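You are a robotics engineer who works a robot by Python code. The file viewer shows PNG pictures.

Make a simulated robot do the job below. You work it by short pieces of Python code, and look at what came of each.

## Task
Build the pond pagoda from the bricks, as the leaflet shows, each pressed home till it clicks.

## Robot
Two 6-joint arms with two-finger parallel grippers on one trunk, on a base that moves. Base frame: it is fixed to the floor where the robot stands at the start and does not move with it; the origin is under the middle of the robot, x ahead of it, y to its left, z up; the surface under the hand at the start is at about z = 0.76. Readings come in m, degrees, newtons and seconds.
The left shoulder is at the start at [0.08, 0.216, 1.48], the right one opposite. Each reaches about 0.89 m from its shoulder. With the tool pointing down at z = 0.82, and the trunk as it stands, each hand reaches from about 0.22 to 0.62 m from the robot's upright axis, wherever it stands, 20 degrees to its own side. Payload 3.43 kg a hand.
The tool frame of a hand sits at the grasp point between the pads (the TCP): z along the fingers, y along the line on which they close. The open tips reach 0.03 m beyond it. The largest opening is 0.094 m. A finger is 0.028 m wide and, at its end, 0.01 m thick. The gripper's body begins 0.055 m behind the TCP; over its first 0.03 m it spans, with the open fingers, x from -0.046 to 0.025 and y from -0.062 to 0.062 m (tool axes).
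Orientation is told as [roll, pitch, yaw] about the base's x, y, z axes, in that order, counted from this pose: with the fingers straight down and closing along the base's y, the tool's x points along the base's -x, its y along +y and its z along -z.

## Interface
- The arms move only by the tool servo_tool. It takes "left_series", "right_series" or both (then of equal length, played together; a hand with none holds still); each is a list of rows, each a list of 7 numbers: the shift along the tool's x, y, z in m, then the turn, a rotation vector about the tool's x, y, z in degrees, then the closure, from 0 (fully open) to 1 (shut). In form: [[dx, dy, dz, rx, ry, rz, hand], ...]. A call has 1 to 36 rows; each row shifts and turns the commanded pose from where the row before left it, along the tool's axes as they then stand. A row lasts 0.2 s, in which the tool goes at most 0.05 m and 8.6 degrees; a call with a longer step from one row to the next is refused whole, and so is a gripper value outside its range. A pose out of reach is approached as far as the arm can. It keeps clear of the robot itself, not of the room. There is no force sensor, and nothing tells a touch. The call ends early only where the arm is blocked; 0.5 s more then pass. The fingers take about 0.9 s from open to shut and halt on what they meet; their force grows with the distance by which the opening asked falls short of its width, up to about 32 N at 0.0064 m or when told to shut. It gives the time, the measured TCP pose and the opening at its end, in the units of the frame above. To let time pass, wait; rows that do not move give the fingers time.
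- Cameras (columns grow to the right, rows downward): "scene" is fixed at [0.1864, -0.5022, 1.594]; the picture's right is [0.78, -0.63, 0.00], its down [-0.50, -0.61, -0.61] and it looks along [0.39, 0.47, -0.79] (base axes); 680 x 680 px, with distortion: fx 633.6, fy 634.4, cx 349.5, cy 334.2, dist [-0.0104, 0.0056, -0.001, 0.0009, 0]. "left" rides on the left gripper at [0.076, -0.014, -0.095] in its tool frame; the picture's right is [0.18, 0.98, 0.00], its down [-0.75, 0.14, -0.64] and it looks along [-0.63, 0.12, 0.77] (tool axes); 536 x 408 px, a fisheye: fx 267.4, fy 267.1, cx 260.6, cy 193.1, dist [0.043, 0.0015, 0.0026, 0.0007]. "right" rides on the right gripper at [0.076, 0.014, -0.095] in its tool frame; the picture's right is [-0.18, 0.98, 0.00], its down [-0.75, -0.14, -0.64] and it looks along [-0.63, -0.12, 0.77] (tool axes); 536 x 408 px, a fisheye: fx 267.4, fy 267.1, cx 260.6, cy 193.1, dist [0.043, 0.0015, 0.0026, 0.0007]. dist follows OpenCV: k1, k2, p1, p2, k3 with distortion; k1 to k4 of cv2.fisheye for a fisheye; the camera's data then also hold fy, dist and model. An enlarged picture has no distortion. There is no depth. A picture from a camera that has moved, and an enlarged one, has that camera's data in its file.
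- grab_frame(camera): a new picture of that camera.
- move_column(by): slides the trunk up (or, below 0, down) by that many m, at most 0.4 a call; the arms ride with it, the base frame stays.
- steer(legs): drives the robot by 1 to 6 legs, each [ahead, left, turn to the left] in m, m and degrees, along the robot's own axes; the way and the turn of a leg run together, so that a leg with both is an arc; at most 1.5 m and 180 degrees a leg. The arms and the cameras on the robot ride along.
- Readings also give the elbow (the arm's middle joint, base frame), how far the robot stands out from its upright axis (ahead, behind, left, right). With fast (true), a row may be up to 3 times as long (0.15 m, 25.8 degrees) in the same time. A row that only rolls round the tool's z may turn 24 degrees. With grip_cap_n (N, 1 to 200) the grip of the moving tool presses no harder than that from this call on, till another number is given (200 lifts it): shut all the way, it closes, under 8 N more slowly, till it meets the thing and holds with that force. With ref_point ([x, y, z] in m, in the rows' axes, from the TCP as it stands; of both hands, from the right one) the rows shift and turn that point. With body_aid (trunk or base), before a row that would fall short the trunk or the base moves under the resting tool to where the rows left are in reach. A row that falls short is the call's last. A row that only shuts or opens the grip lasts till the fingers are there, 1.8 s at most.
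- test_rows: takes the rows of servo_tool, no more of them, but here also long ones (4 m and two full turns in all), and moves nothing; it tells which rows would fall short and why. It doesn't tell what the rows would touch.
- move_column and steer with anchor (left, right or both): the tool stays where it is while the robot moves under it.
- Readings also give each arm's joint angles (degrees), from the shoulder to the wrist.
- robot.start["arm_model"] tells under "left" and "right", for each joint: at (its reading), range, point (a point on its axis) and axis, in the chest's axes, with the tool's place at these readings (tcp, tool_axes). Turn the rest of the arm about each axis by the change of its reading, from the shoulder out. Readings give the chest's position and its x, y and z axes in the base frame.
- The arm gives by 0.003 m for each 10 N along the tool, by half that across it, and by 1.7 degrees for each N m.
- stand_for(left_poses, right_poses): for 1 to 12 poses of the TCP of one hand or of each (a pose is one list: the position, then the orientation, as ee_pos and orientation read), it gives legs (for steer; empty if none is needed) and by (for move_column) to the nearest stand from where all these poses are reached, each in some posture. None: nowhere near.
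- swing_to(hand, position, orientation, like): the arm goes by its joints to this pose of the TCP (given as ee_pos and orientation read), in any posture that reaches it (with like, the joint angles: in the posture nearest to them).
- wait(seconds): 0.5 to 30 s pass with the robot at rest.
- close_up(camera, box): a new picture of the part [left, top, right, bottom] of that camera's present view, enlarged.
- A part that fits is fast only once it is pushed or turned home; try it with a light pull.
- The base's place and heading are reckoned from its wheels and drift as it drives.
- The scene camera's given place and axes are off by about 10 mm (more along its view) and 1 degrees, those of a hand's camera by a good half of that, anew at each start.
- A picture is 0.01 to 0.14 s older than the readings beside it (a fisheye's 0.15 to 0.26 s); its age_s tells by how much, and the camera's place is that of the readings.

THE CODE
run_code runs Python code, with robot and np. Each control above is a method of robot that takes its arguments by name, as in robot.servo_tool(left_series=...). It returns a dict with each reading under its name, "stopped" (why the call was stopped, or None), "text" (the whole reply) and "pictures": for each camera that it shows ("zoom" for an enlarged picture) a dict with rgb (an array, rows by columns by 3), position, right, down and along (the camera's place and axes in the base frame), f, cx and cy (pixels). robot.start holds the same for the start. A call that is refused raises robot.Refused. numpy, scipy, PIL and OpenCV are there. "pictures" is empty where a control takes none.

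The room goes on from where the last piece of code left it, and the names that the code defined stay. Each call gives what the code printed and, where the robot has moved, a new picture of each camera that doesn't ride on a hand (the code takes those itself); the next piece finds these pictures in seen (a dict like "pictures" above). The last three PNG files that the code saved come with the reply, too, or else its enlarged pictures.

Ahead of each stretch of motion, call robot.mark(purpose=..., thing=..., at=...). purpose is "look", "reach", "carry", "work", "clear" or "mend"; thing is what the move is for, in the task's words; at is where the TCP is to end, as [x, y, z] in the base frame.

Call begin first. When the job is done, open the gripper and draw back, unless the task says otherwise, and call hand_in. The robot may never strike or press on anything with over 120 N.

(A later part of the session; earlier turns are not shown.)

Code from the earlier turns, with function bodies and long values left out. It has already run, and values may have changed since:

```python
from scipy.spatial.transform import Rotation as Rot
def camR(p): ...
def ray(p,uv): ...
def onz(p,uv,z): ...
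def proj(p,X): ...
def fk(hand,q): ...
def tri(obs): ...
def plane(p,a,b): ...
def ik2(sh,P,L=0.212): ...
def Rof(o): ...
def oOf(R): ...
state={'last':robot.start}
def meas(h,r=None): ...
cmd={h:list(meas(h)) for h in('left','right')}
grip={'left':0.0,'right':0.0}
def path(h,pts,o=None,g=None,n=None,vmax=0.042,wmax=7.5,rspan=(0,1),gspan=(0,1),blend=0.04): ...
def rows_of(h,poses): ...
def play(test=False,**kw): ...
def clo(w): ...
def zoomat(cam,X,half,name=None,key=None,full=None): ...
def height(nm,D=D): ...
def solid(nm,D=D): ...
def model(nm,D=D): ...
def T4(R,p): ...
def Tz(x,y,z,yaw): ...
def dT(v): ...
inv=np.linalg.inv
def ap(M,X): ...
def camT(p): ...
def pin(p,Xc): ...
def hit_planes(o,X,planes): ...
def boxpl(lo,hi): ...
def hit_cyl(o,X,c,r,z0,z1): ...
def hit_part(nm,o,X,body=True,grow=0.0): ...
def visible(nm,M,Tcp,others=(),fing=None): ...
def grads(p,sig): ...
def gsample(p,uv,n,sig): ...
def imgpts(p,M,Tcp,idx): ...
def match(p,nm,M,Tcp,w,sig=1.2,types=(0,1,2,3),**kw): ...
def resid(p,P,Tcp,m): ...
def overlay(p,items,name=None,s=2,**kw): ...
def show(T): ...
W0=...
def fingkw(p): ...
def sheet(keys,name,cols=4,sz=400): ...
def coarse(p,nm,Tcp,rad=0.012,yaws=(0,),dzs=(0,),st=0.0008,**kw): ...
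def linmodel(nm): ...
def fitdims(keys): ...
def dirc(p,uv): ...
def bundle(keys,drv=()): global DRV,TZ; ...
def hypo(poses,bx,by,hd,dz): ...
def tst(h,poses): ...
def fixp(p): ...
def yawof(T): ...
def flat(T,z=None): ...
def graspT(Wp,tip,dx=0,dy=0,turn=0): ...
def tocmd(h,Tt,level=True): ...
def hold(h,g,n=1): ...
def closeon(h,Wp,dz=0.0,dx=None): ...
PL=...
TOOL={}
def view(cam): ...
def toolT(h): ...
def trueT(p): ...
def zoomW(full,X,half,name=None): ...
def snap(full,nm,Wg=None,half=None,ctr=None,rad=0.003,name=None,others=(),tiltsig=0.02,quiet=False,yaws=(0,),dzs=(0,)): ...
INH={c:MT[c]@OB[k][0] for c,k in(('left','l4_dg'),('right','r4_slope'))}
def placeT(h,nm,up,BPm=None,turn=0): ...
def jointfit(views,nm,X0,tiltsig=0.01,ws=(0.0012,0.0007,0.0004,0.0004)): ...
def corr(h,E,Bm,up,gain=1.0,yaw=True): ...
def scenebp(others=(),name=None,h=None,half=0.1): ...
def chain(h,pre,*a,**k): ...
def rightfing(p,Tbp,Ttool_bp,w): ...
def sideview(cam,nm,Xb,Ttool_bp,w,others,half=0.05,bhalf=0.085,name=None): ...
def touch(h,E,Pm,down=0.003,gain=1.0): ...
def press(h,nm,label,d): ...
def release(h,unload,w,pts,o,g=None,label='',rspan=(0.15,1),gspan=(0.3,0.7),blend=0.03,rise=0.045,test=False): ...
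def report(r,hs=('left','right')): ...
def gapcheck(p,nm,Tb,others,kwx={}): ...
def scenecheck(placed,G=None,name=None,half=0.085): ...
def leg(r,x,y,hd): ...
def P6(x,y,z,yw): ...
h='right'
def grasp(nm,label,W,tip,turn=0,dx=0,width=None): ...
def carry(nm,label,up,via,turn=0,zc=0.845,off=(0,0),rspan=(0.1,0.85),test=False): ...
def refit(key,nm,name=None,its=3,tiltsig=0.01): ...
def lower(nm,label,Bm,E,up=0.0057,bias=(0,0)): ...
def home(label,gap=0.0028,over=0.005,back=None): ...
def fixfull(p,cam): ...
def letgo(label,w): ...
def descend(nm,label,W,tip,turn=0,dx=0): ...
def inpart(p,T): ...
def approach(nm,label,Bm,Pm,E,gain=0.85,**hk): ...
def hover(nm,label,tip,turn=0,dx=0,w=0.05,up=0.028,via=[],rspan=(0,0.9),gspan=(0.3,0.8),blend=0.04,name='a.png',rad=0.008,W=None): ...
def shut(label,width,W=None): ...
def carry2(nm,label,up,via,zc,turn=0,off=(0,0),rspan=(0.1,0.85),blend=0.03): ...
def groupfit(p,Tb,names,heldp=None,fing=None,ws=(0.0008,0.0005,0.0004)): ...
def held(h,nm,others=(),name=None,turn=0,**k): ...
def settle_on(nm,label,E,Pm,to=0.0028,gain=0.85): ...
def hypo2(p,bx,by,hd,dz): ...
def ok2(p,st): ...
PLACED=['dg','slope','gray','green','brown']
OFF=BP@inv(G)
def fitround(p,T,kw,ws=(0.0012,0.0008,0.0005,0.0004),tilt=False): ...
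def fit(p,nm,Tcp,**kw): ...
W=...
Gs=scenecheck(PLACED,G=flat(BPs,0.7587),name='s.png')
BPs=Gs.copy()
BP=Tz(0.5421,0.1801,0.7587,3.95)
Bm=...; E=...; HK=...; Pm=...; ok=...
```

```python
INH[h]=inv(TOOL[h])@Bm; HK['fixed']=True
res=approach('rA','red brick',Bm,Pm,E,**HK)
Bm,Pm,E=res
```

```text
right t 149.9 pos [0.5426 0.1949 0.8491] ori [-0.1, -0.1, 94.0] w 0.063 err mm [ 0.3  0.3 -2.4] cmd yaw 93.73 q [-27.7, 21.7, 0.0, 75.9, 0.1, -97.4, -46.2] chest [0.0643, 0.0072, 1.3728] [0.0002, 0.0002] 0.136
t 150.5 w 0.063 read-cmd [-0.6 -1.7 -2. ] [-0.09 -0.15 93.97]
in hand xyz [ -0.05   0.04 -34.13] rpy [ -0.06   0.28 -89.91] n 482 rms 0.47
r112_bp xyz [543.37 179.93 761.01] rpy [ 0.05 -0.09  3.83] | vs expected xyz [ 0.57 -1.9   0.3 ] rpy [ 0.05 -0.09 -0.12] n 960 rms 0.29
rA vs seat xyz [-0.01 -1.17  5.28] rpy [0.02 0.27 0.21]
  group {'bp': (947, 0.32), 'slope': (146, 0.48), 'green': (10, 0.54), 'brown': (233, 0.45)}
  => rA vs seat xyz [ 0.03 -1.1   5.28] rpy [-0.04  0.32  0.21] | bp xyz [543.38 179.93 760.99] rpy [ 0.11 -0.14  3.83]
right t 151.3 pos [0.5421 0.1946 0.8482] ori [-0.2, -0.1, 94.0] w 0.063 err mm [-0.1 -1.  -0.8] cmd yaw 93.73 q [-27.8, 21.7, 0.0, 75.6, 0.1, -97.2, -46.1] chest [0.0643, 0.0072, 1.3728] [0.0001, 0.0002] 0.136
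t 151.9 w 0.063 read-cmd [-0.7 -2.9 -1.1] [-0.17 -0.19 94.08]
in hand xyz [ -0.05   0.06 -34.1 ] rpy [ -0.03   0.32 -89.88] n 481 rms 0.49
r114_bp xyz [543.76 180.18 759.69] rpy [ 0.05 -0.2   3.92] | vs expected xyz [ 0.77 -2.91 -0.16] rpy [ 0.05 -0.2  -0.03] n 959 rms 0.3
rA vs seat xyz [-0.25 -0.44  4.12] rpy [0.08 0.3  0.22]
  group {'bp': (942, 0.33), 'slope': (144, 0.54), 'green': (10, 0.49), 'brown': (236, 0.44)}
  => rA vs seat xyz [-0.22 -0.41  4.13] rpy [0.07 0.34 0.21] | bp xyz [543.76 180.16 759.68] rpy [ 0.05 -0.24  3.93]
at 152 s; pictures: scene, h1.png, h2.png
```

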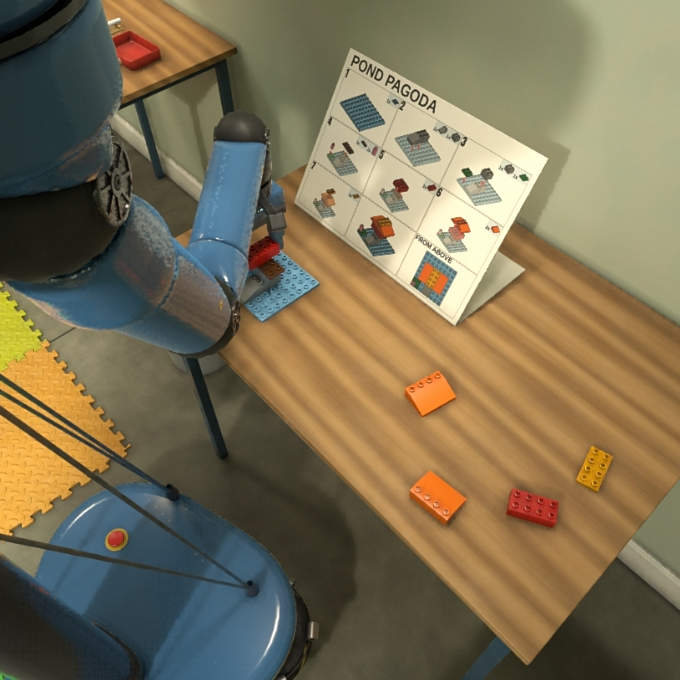

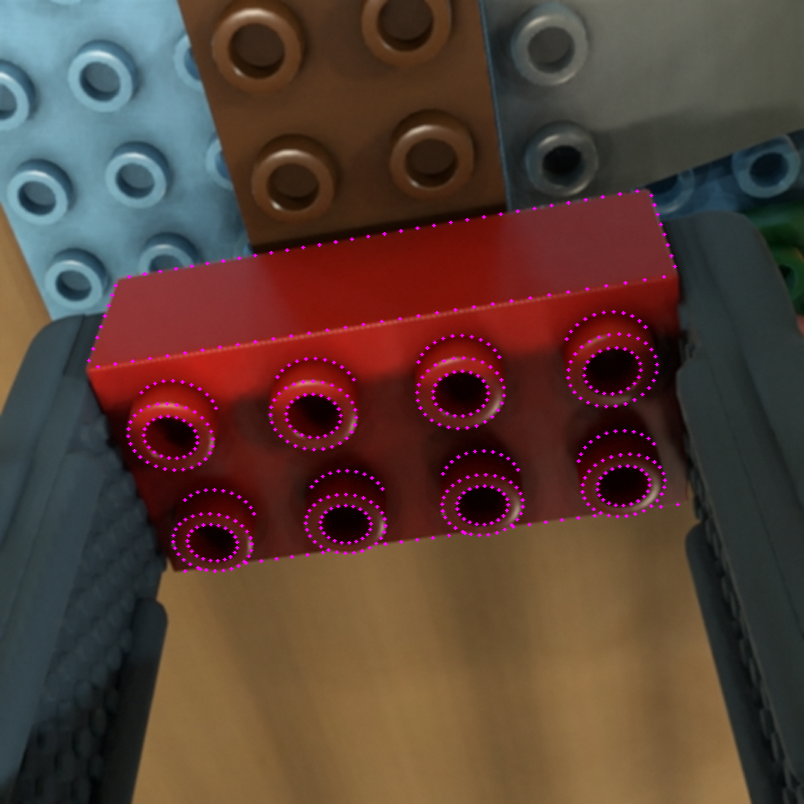

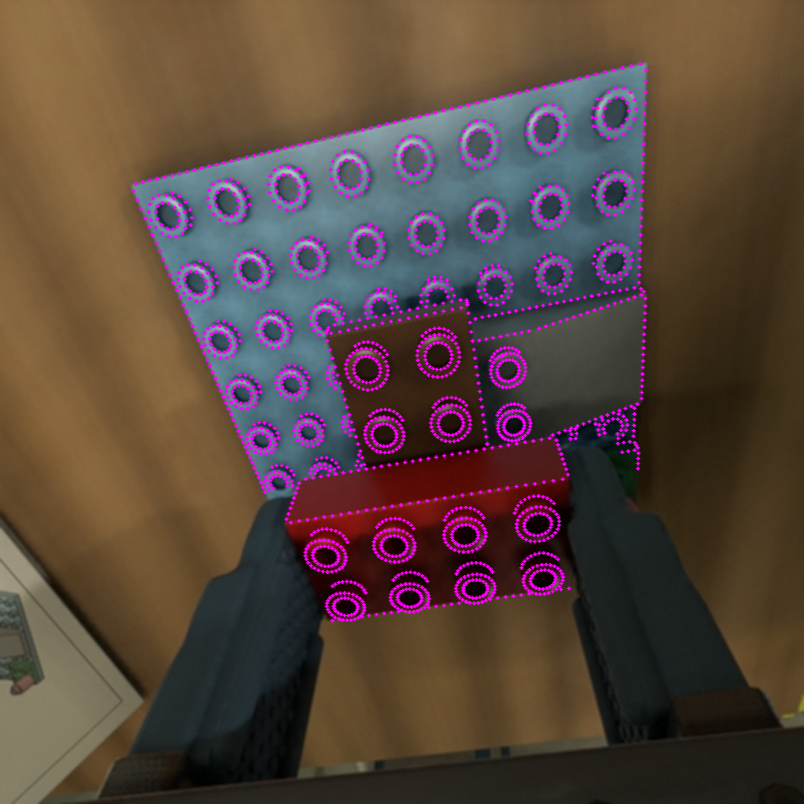

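```python
def nudge(label,d,lift=0.0018,dz=0.0,dyaw=0):
    """unload, shift by d (seat frame), and come down again"""
    p0,R=cmd[h]; S=flat(state['seat'])[:3,:3]; v=S@[d[0],d[1],0]; R2=Rot.from_euler('z',dyaw,degrees=True).as_matrix()@R
    ps=[(p0+v*0.5+[0,0,lift],R2,grip[h]),(p0+v+[0,0,lift],R2,grip[h]),(p0+v+[0,0,lift*0.6],R2,grip[h]),(p0+v+[0,0,dz],R2,grip[h])]
    robot.mark(purpose='work',thing=label,at=[float(x) for x in ps[-1][0]]); r=play(right=ps); return not r['stopped']
nudge('red brick',(0.00015,0.0004),dyaw=-0.1)
Bm,Pm,E=held(h,'rA',**HK)
```

```text
right t 153.1 pos [0.5424 0.1958 0.8487] ori [0.0, -0.1, 93.4] w 0.063 err mm [ 0.1 -0.2 -0.3] cmd yaw 93.63 q [-27.8, 21.9, 0.0, 75.3, 0.1, -97.1, -45.6] chest [0.0644, 0.0073, 1.3728] [0.0002, 0.0003] 0.136
t 153.7 w 0.063 read-cmd [-1.2 -1.7 -2.3] [-0.09 -0.09 93.62]
in hand xyz [ -0.02   0.05 -34.13] rpy [ -0.01   0.32 -89.89] n 479 rms 0.5
r116_bp xyz [543.38 179.46 759.75] rpy [ 0.03 -0.08  3.97] | vs expected xyz [-0.1  -2.33 -1.26] rpy [ 0.03 -0.08  0.02] n 954 rms 0.29
rA vs seat xyz [0.16 0.58 4.07] rpy [-0.01  0.26 -0.28]
  group {'bp': (961, 0.32), 'slope': (156, 0.53), 'green': (14, 0.75), 'brown': (236, 0.44)}
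  => rA vs seat xyz [0.25 0.56 4.13] rpy [ 0.05  0.35 -0.28] | bp xyz [543.39 179.43 759.7 ] rpy [-0.03 -0.17  3.97]
at 154 s; pictures: scene, h1.png, h2.png
```

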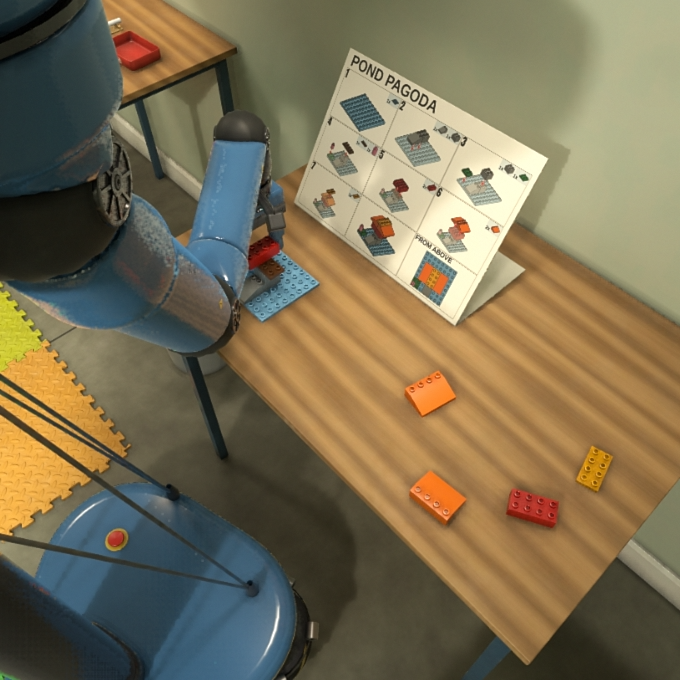

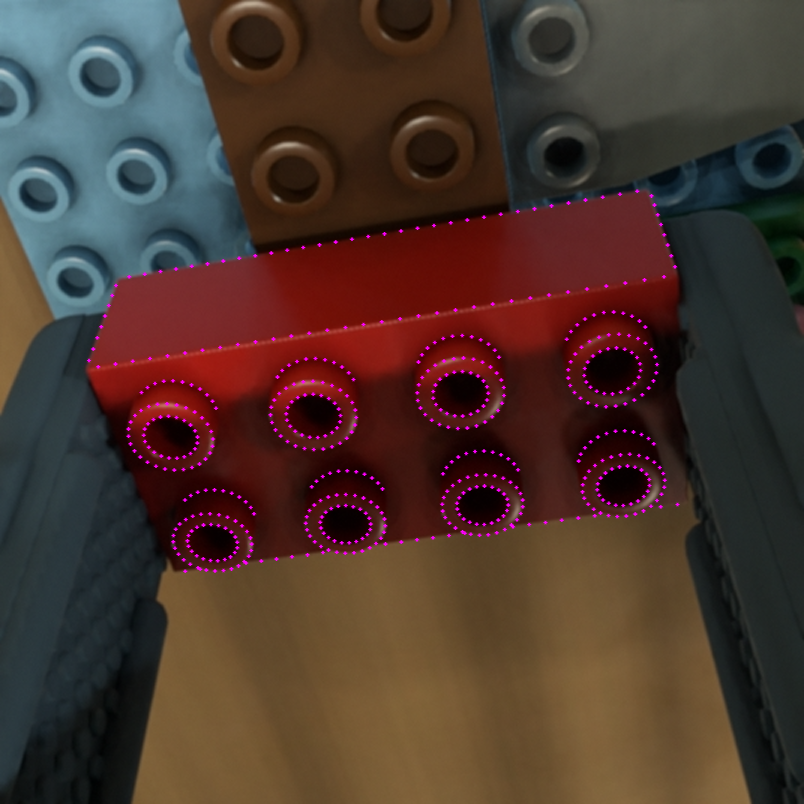

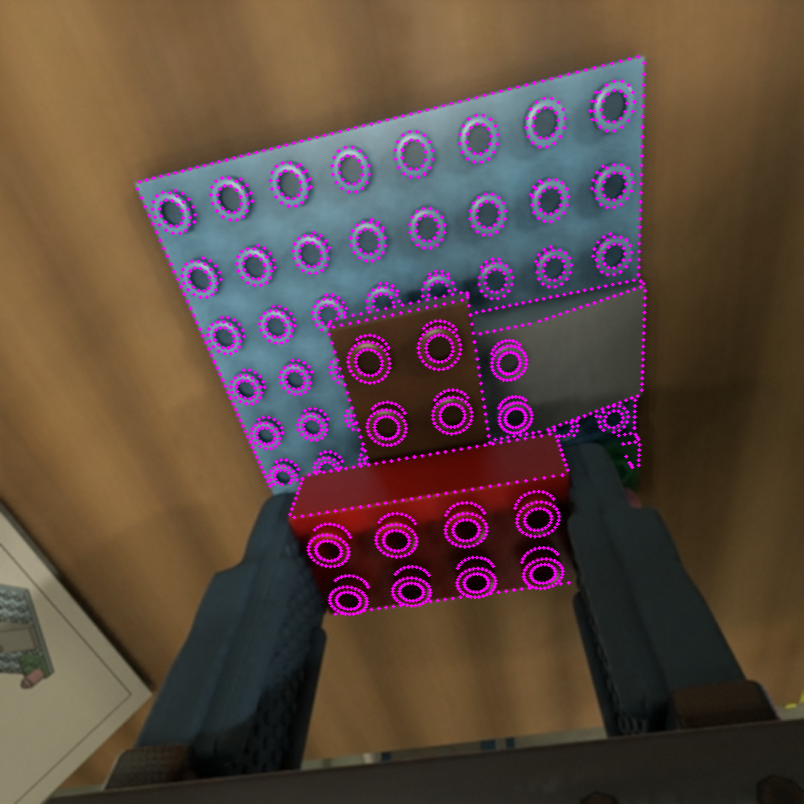

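```python
def slide(label,d,dyaw=0,dz=0.0):
    p0,R=cmd[h]; S=flat(state['seat'])[:3,:3]; v=S@[d[0],d[1],0]+[0,0,dz]
    ps=[(p0+v*s,Rot.from_euler('z',dyaw*s,degrees=True).as_matrix()@R,grip[h]) for s in (0.5,1.0)]
    robot.mark(purpose='work',thing=label,at=[float(x) for x in ps[-1][0]]); r=play(right=ps); return not r['stopped']
slide('red brick',(-0.0003,-0.0006),dyaw=0.1)
Bm,Pm,E=held(h,'rA',**HK)
```

```text
right t 154.2 pos [0.5423 0.1956 0.8486] ori [0.0, -0.1, 93.4] w 0.063 err mm [ 0.2  0.2 -0.4] cmd yaw 93.73 q [-27.8, 21.9, 0.0, 75.3, 0.1, -97.1, -45.6] chest [0.0643, 0.0072, 1.3728] [0.0002, 0.0002] 0.136
t 154.8 w 0.063 read-cmd [-1.  -1.1 -2.2] [-0.09 -0.09 93.62]
in hand xyz [ -0.01   0.05 -34.14] rpy [ -0.01   0.31 -89.89] n 483 rms 0.49
r118_bp xyz [543.14 178.83 759.77] rpy [ 0.04 -0.1   3.97] | vs expected xyz [-0.08 -2.34 -1.13] rpy [ 0.04 -0.1   0.02] n 954 rms 0.29
rA vs seat xyz [0.17 0.61 4.04] rpy [-0.02  0.28 -0.28]
  group {'bp': (960, 0.33), 'slope': (154, 0.54), 'green': (14, 0.77), 'brown': (237, 0.42)}
  => rA vs seat xyz [0.24 0.58 4.1 ] rpy [ 0.04  0.36 -0.28] | bp xyz [543.15 178.79 759.73] rpy [-0.02 -0.18  3.97]
at 155 s; pictures: scene, h1.png, h2.png
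```

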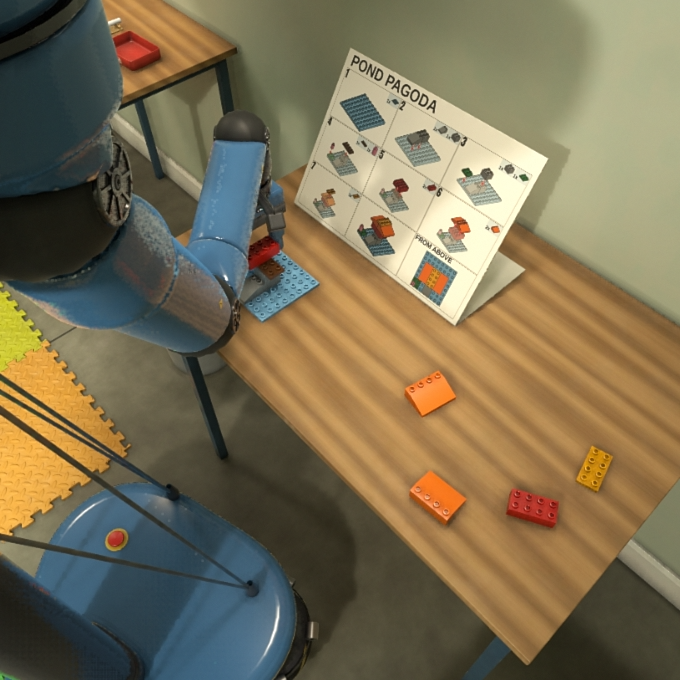

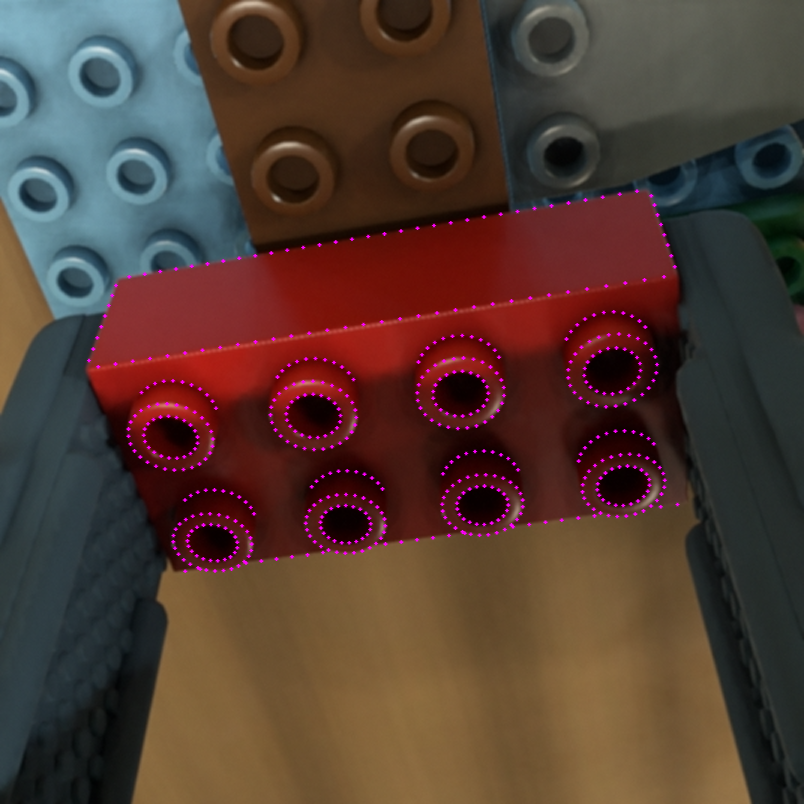

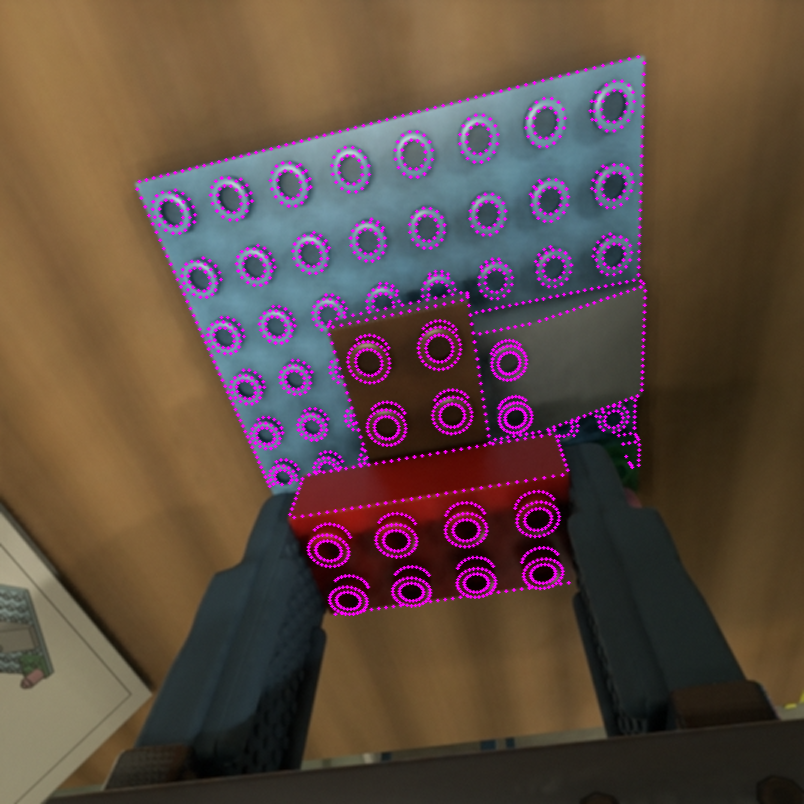

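```python
nudge('red brick',(0.00003,0.0001))
Bm,Pm,E=held(h,'rA',**HK)
```

```text
right t 155.9 pos [0.5423 0.1944 0.8483] ori [0.0, -0.1, 93.5] w 0.063 err mm [ 0.2 -1.1 -0.7] cmd yaw 93.73 q [-27.8, 21.8, 0.0, 75.3, 0.1, -97.0, -45.6] chest [0.0642, 0.0071, 1.3728] [0.0001, 0.0001] 0.136
t 156.5 w 0.063 read-cmd [-0.5 -0.4 -2. ] [-0.07 -0.22 93.55]
in hand xyz [  0.01   0.03 -34.17] rpy [ -0.01   0.27 -89.92] n 484 rms 0.48
r120_bp xyz [543.33 179.38 760.4 ] rpy [ 0.09 -0.09  3.73] | vs expected xyz [ 0.61 -1.13 -0.34] rpy [ 0.09 -0.09 -0.22] n 956 rms 0.3
rA vs seat xyz [-0.12  0.3   3.4 ] rpy [ 0.06  0.29 -0.11]
  group {'bp': (949, 0.31), 'slope': (170, 0.57), 'green': (11, 0.48), 'brown': (236, 0.42)}
  => rA vs seat xyz [-0.09  0.29  3.43] rpy [ 0.08  0.34 -0.11] | bp xyz [543.34 179.36 760.37] rpy [ 0.07 -0.14  3.73]
at 157 s; pictures: scene, h1.png, h2.png
```

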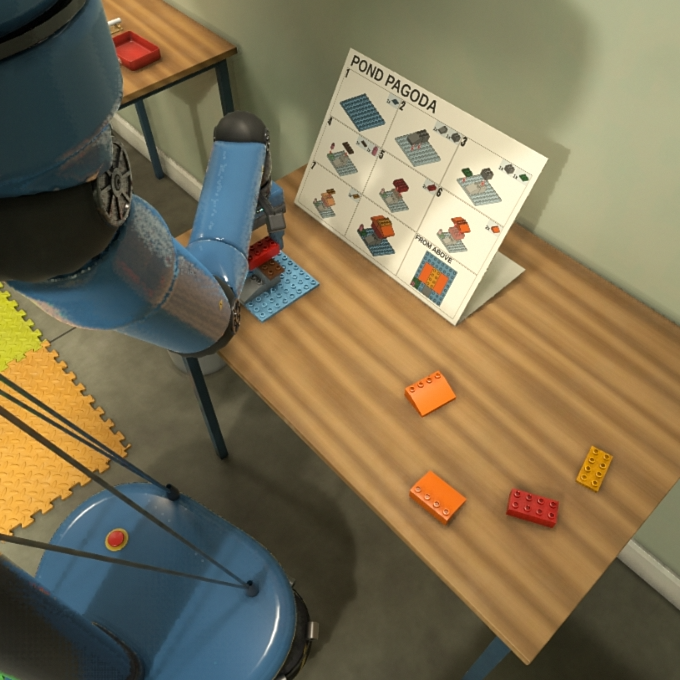

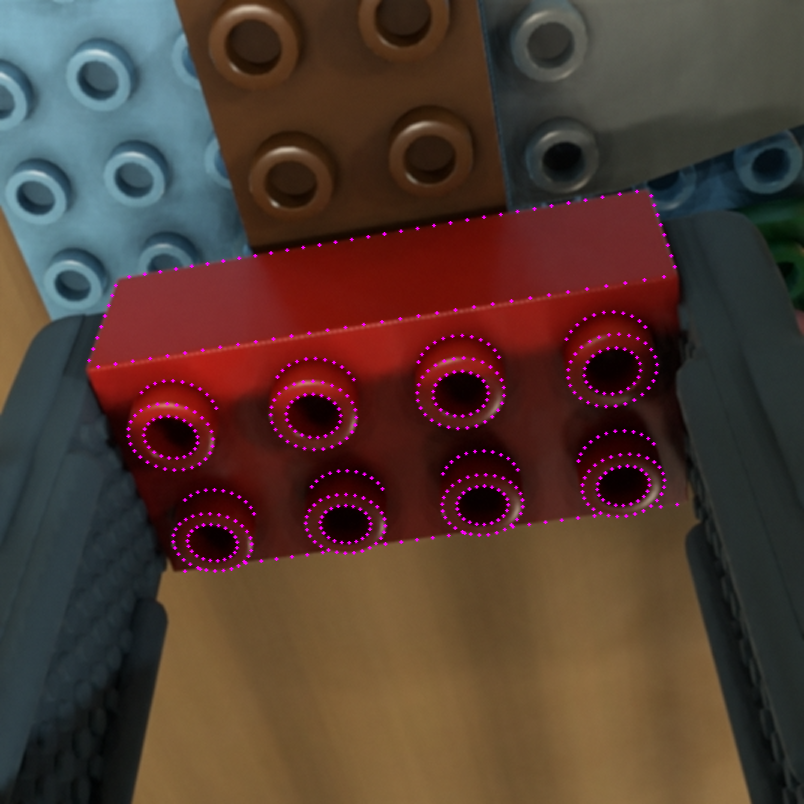

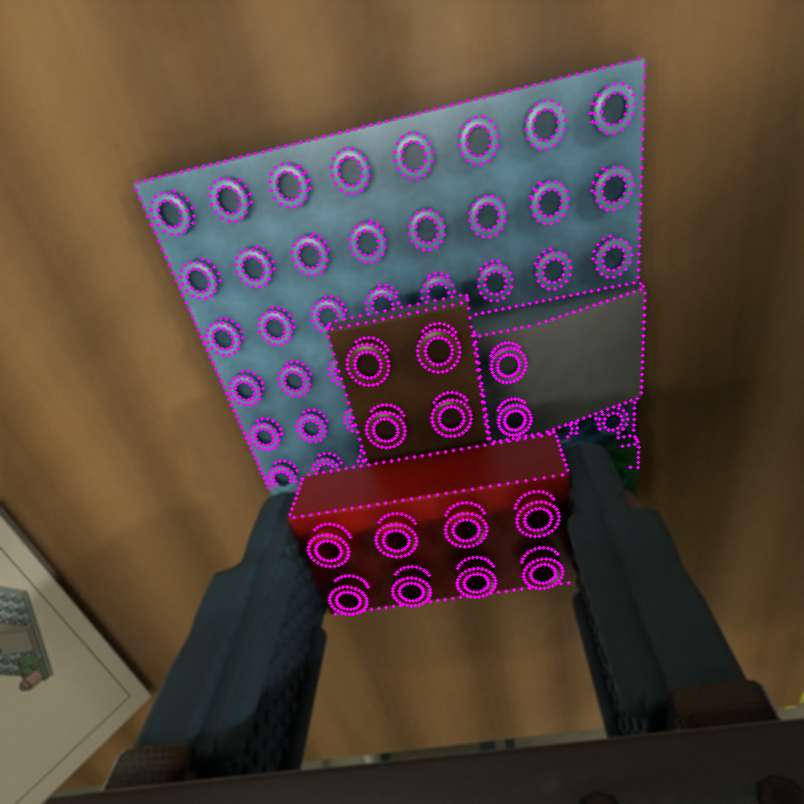

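```python
ok=home('red brick',gap=0.003,over=0.0055)
Bm,Pm,E=held(h,'rA',**HK)
```

```text
right t 158.2 pos [0.5419 0.1962 0.8445] ori [0.0, -0.1, 93.4] w 0.063 err mm [-0.2  0.7 -1.5] cmd yaw 93.73 q [-27.8, 21.9, 0.0, 74.7, 0.1, -96.5, -45.6] chest [0.0663, 0.007, 1.3731] [0.0006, 0.0005] 0.136
t 158.8 w 0.063 read-cmd [ 1.4 -0.5 -2.3] [-0.   -0.13 93.59]
in hand xyz [  0.     0.05 -34.15] rpy [  0.01   0.31 -89.89] n 481 rms 0.46
r122_bp xyz [543.26 179.26 760.89] rpy [ 0.18 -0.13  3.77] | vs expected xyz [ 2.47 -1.53 -0.08] rpy [ 0.18 -0.13 -0.18] n 939 rms 0.32
rA vs seat xyz [-0.04  0.43 -0.12] rpy [-0.13  0.4  -0.11]
  group {'bp': (929, 0.34), 'slope': (136, 0.69), 'green': (8, 1.08), 'brown': (236, 0.43)}
  => rA vs seat xyz [-0.03  0.3   0.03] rpy [ 0.09  0.41 -0.11] | bp xyz [543.26 179.21 760.8 ] rpy [-0.03 -0.14  3.77]
at 159 s; pictures: scene, h1.png, h2.png
```

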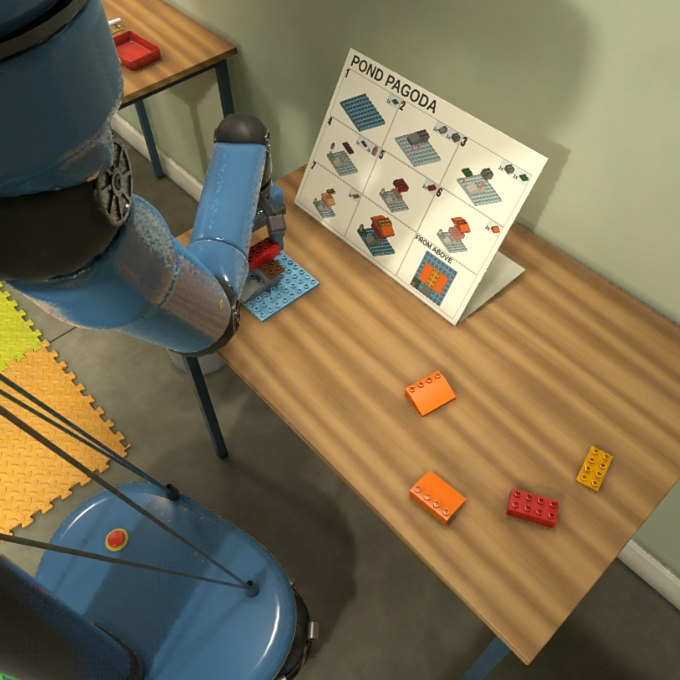

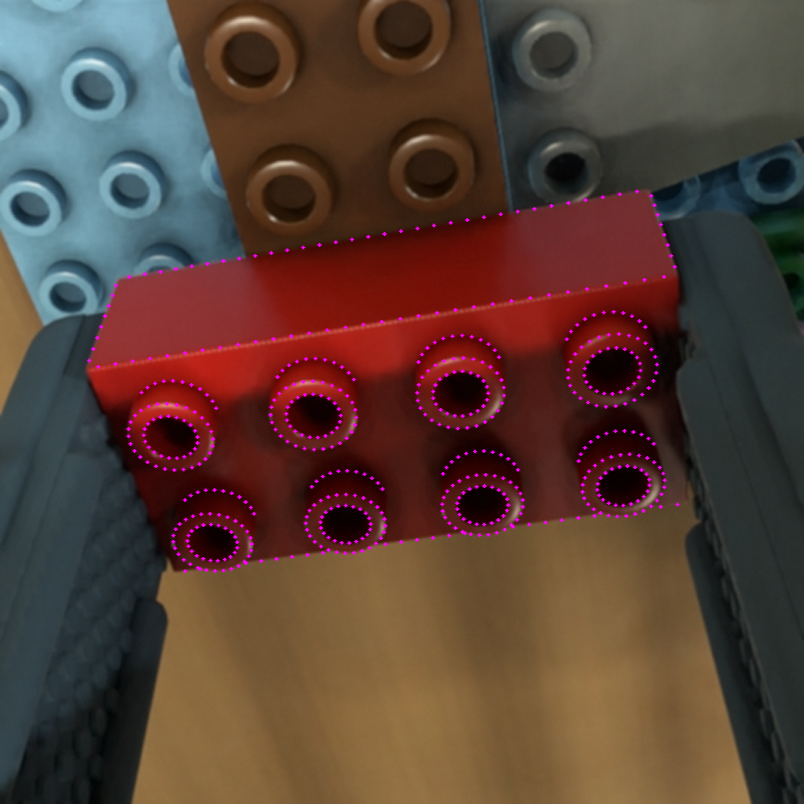

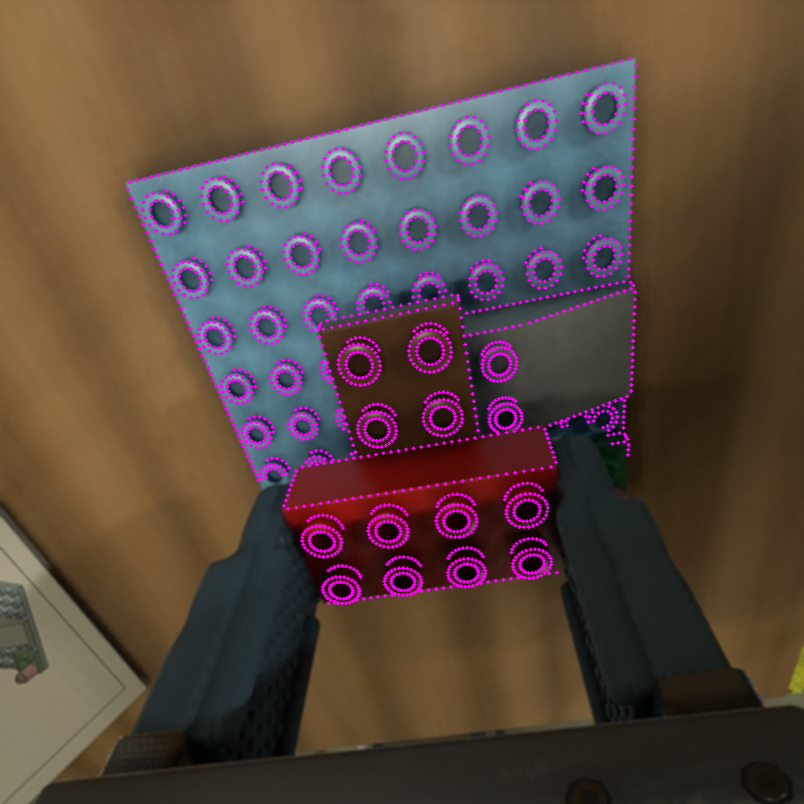

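```python
ok=letgo('red brick',0.086)
print(ok)
if ok:
    PLACED.append('rA')
    p0=cmd[h][0].copy()
    W=hover('rB','second red brick',0.006,turn=90,w=0.086,up=0.028,via=[[p0[0],p0[1],0.888],[0.575,-0.25,0.875]],rspan=(0.15,0.9),gspan=(0.3,0.8),blend=0.025)
    print(show(W)); print(show(OFF@W0['rB']))
    Gs=scenecheck(PLACED,G=flat(BPs,0.7587),name='s.png')
```

```text
right t 159.6 pos [0.5436 0.1964 0.8459] ori [0.0, -0.1, 93.4] w 0.0862 err mm [ 1.5  0.9 -0.1] cmd yaw 93.73 q [-27.8, 22.0, 0.0, 74.7, 0.1, -96.5, -45.6] chest [0.0643, 0.0064, 1.3721] [0.0001, 0.0001] 0.136
True
right t 163.9 pos [ 0.5882 -0.3903  0.8203] ori [-0.1, 0.0, 33.4] w 0.0862 err mm [-0.8 -0.  -2.2] cmd yaw 33.41 q [50.9, 12.7, 0.0, 83.6, -0.1, -96.4, -64.3] chest [0.0643, 0.0062, 1.3721] [0.0001, 0.0] 0.136
read-cmd [-0.7 -2.7 -3. ] [-0.02  0.13 33.49]
r123_rB xyz [ 590.36 -390.72  760.76] rpy [  0.12   0.08 -56.72] | vs expected xyz [1.13 0.88 2.21] rpy [ 0.12  0.08 -0.13] n 516 rms 0.38
xyz [ 590.36 -390.72  760.76] rpy [  0.12   0.08 -56.72]
xyz [ 589.   -390.26  758.54] rpy [  0.     0.   -56.59]
scene bp xyz [542.84 179.05 758.88] rpy [0.03 0.   3.84] 1179 0.24
  dg gap -0.03 mm tilt [-0.42 -0.19] n 22 rms 0.32
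  slope gap 0.08 mm tilt [ 0.57 -0.06] n 224 rms 0.53
  gray gap 0.36 mm tilt [ 0.26 -0.07] n 23 rms 0.48
  green gap 0.11 mm tilt [-0.08 -0.21] n 225 rms 0.30
  brown gap 0.00 mm tilt [-0.04  0.63] n 282 rms 0.35
  pink gap 0.27 mm tilt [ 0.62 -0.22] n 73 rms 0.18
  rA gap -0.04 mm tilt [-0.43  0.09] n 540 rms 0.49
at 164 s; pictures: scene, a.png, s.png
```

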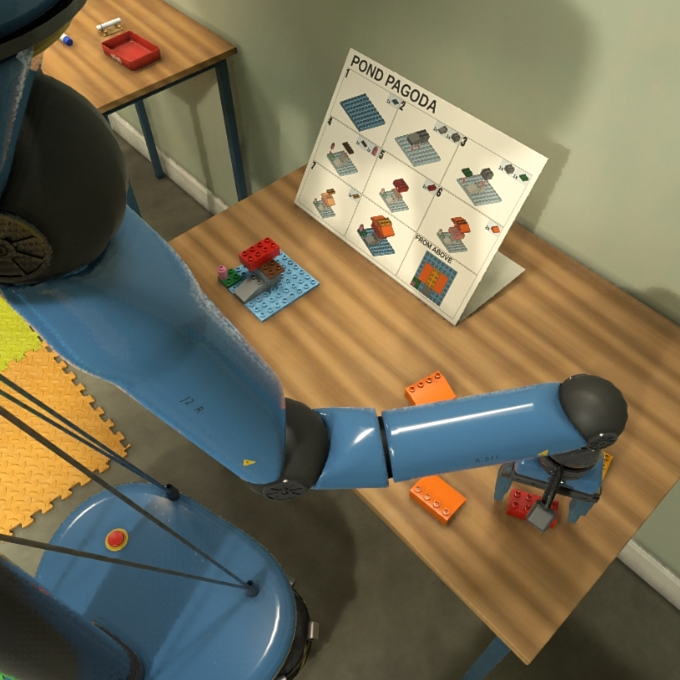

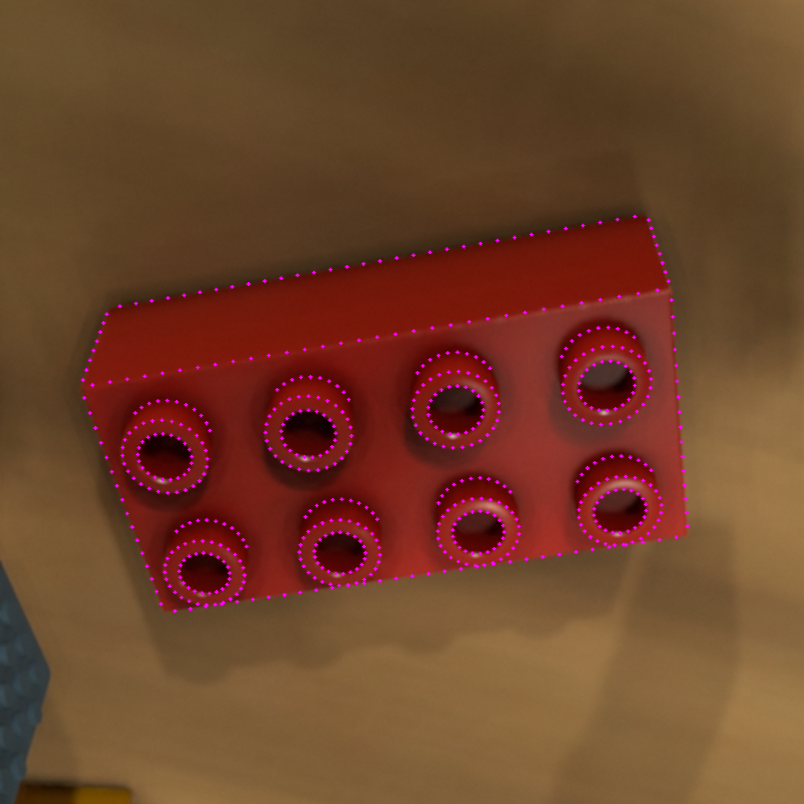

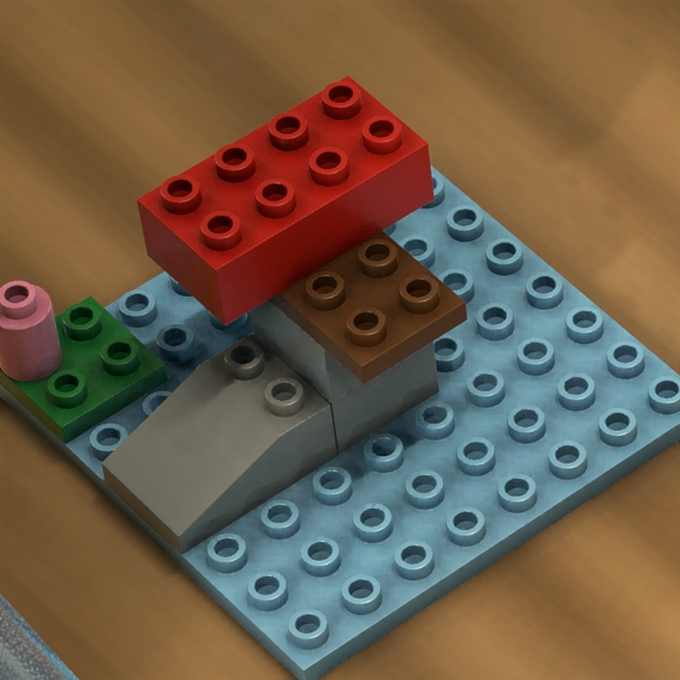

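```python
from PIL import Image
for i,b in enumerate([[365,165,425,225],[425,205,485,265],[345,205,410,270]]):
    z=robot.close_up(camera='scene',box=b)['pictures']['zoom']; Image.fromarray(z['rgb']).save(f'lf{i}.png')
```

```text
at 164 s; pictures: lf0.png, lf1.png, lf2.png
```

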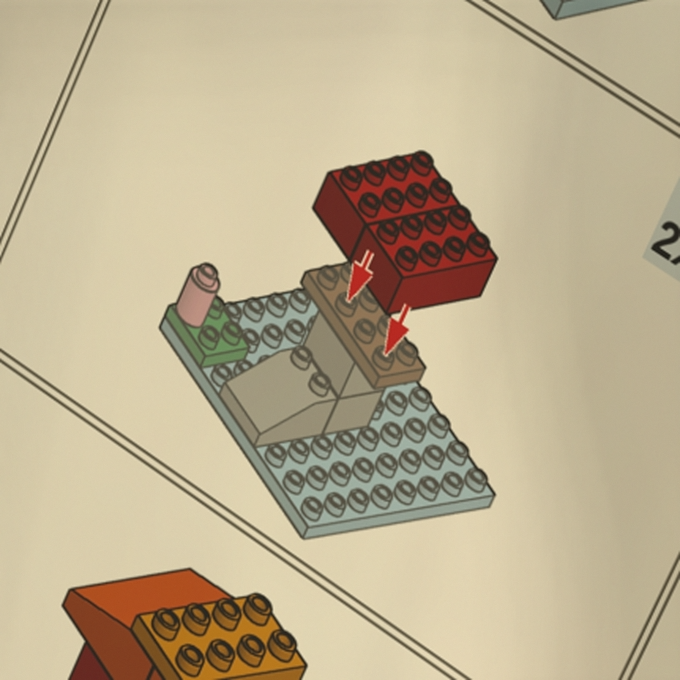

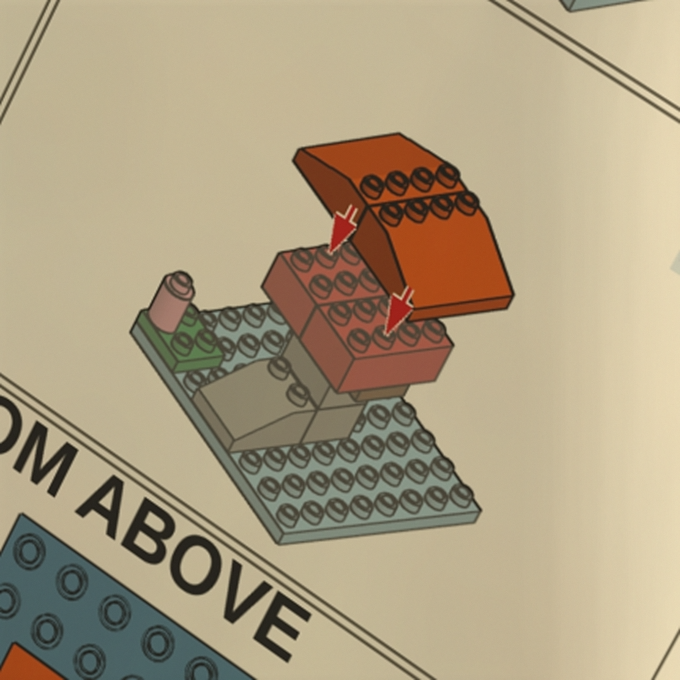

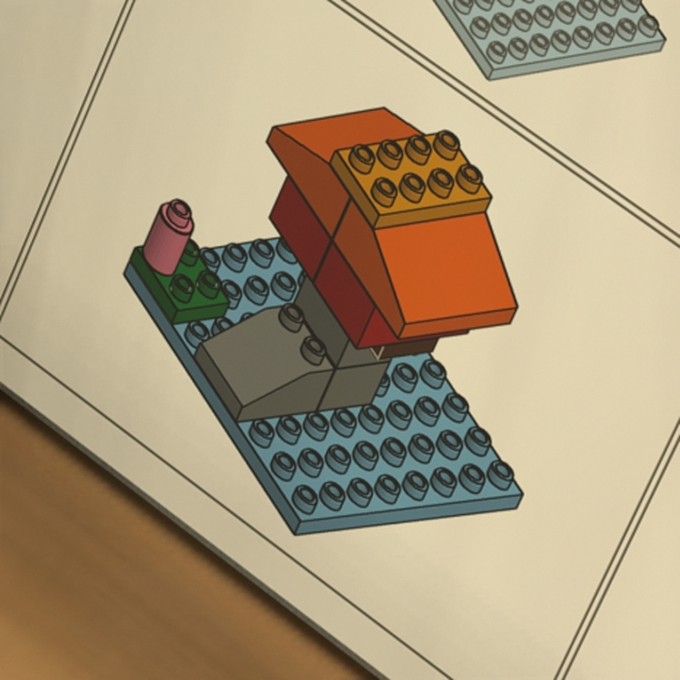

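```python
BPs=Gs.copy(); BP=Tz(0.5433,0.1795,0.7587,3.85)
ok=grasp('rB','second red brick',W,0.0065,turn=90,width=0.063)
if ok:
    p0=cmd[h][0].copy()
    ok=carry2('rB','second red brick',0.009,via=[[p0[0]-0.002,p0[1]+0.015,0.868]],zc=0.876,turn=0,off=(0,-0.003),rspan=(0.1,0.85),blend=0.03)
    print(ok, oOf(cmd[h][1]))
    if ok:
        HK=dict(others=PLACED,name='h',ctr=(0,-0.02,0.025),half=0.09)
        Bm,Pm,E=held(h,'rB',**HK)
```

```text
right t 166.6 pos [ 0.5904 -0.3907  0.794 ] ori [0.0, 0.2, 33.3] w 0.0623 err mm [ 0.   0.  -3.3] cmd yaw 33.21 q [50.7, 13.2, 0.0, 78.4, -0.2, -91.7, -63.8] chest [0.0643, 0.0063, 1.3721] [0.0001, 0.0001] 0.136
width 0.0623
right t 170.6 pos [0.5458 0.1603 0.855 ] ori [0.1, -0.3, 94.0] w 0.0623 err mm [ 1.2 -0.2 -0.4] cmd yaw 93.85 q [-24.7, 17.9, 0.0, 82.5, 0.2, -100.3, -49.1] chest [0.0645, 0.0062, 1.3721] [0.0003, 0.0] 0.136
True [ 0.    0.   93.85]
t 171.2 w 0.0623 read-cmd [-0.8 -0.7 -1.4] [ 0.05 -0.03 94.  ]
in hand xyz [ -0.93  -0.04 -36.41] rpy [  0.57   0.1  -89.97] n 485 rms 0.37
r125_bp xyz [544.22 179.41 759.25] rpy [-0.23 -0.12  3.73] | vs expected xyz [ 0.08 -0.8  -0.83] rpy [-0.23 -0.12 -0.12] n 814 rms 0.23
rB vs seat xyz [-0.74 -4.    8.46] rpy [0.83 0.27 0.3 ]
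  group {'bp': (813, 0.33), 'slope': (28, 0.45), 'brown': (6, 1.11), 'rA': (396, 0.57)}
  => rB vs seat xyz [-0.86 -4.23  8.32] rpy [1.2  0.12 0.27] | bp xyz [544.18 179.25 759.25] rpy [-0.6   0.03  3.77]
at 171 s; pictures: scene, h1.png, h2.png
```

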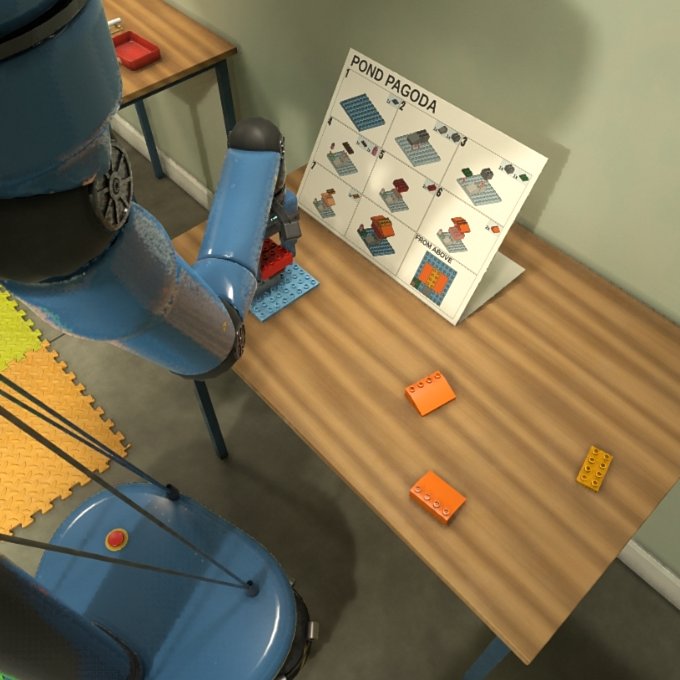

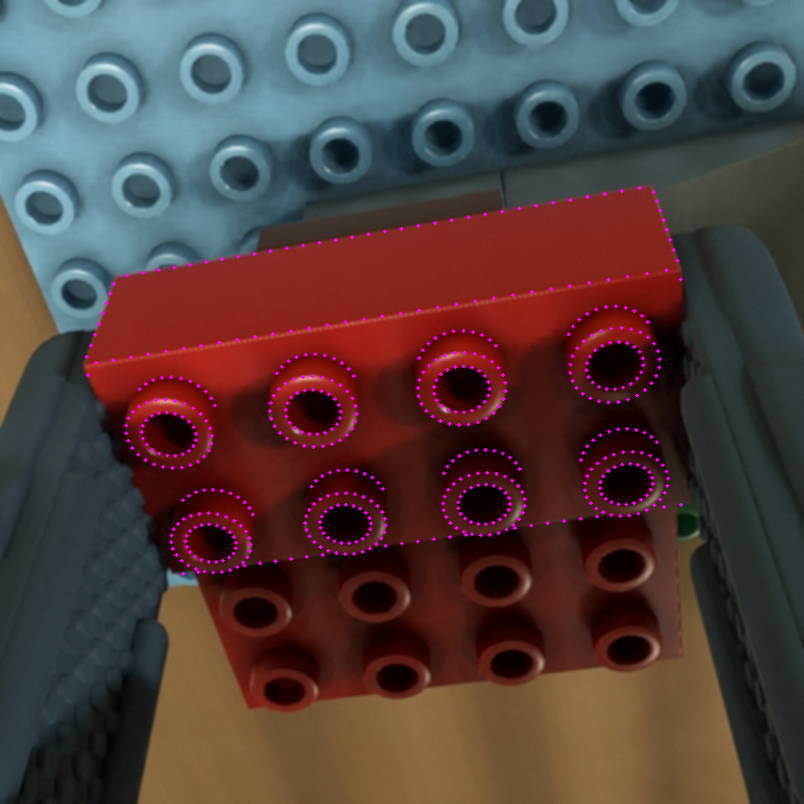

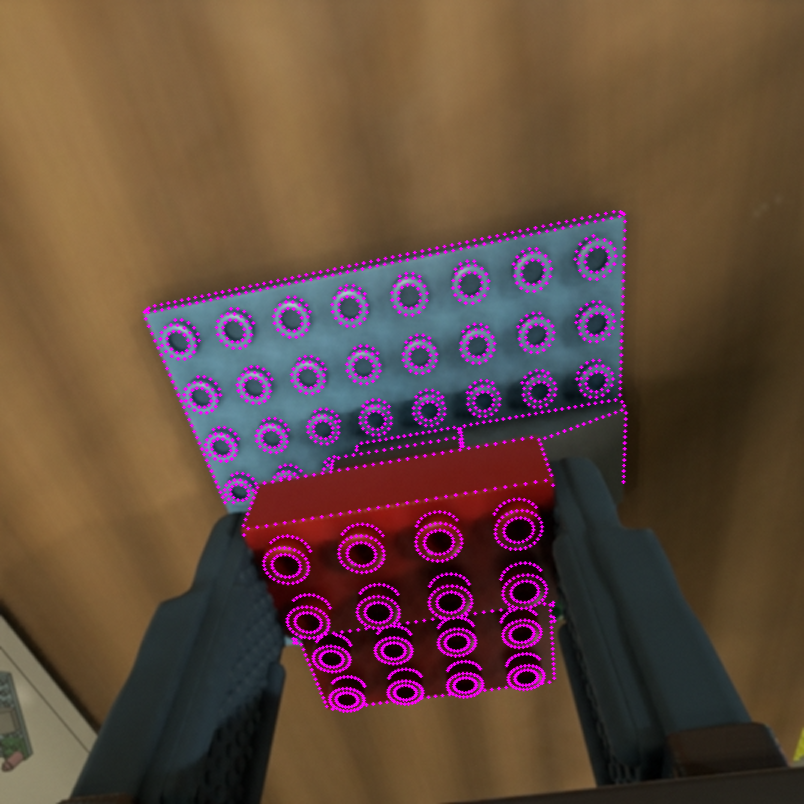

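```python
INH[h]=inv(TOOL[h])@Bm; HK['fixed']=True
def step(label,Bm,d,rot=(0,0,0),n=2,zlate=False):
    """shift the held piece by d and turn it by rot (degrees) about its own origin, both in the seat's level frame"""
    p0,R0=cmd[h]; S=flat(state['seat'])[:3,:3]; v=S@np.array(d,float); rv=S@np.array(rot,float); arm=p0-Bm[:3,3]; ps=[]
    for i in range(n):
        s=(i+1)/n; sl=min(1,(i+1)/max(1,n-1)); Q=Rot.from_rotvec(rv*sl,degrees=True).as_matrix()
        ps.append((p0+np.array([v[0]*sl,v[1]*sl,v[2]*s])+Q@arm-arm,Q@R0,grip[h]))
    robot.mark(purpose='carry',thing=label,at=[float(x) for x in ps[-1][0]]); r=play(right=ps); return not r['stopped']
step('second red brick',Bm,(0.0005,0.0040,-0.0026),rot=(-0.6,0,-0.2),n=3)
Bm,Pm,E=held(h,'rB',**HK)
```

```text
right t 172.0 pos [0.5428 0.1645 0.8507] ori [0.1, 0.8, 93.9] w 0.0623 err mm [-2.  -0.4 -2.1] cmd yaw 93.65 q [-25.3, 18.7, 0.0, 80.7, -0.4, -99.9, -48.6] chest [0.0643, 0.0066, 1.3721] [0.0002, 0.0003] 0.136
t 172.6 w 0.0623 read-cmd [-0.4 -1.7 -1.9] [ 0.12  0.56 94.04]
in hand xyz [ -1.01   0.04 -36.27] rpy [  0.55   0.23 -89.89] n 485 rms 0.34
r127_bp xyz [543.87 179.44 760.01] rpy [-0.08 -0.07  3.78] | vs expected xyz [ 0.06 -1.75 -0.64] rpy [-0.08 -0.07 -0.07] n 823 rms 0.21
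rB vs seat xyz [-0.    0.13  5.16] rpy [0.09 0.29 0.29]
  group {'bp': (822, 0.3), 'slope': (29, 0.56), 'brown': (24, 1.63), 'rA': (388, 0.53)}
  => rB vs seat xyz [-0.15 -0.29  5.18] rpy [0.69 0.11 0.27] | bp xyz [543.85 179.26 759.82] rpy [-0.67  0.11  3.81]
at 173 s; pictures: scene, h1.png, h2.png
```

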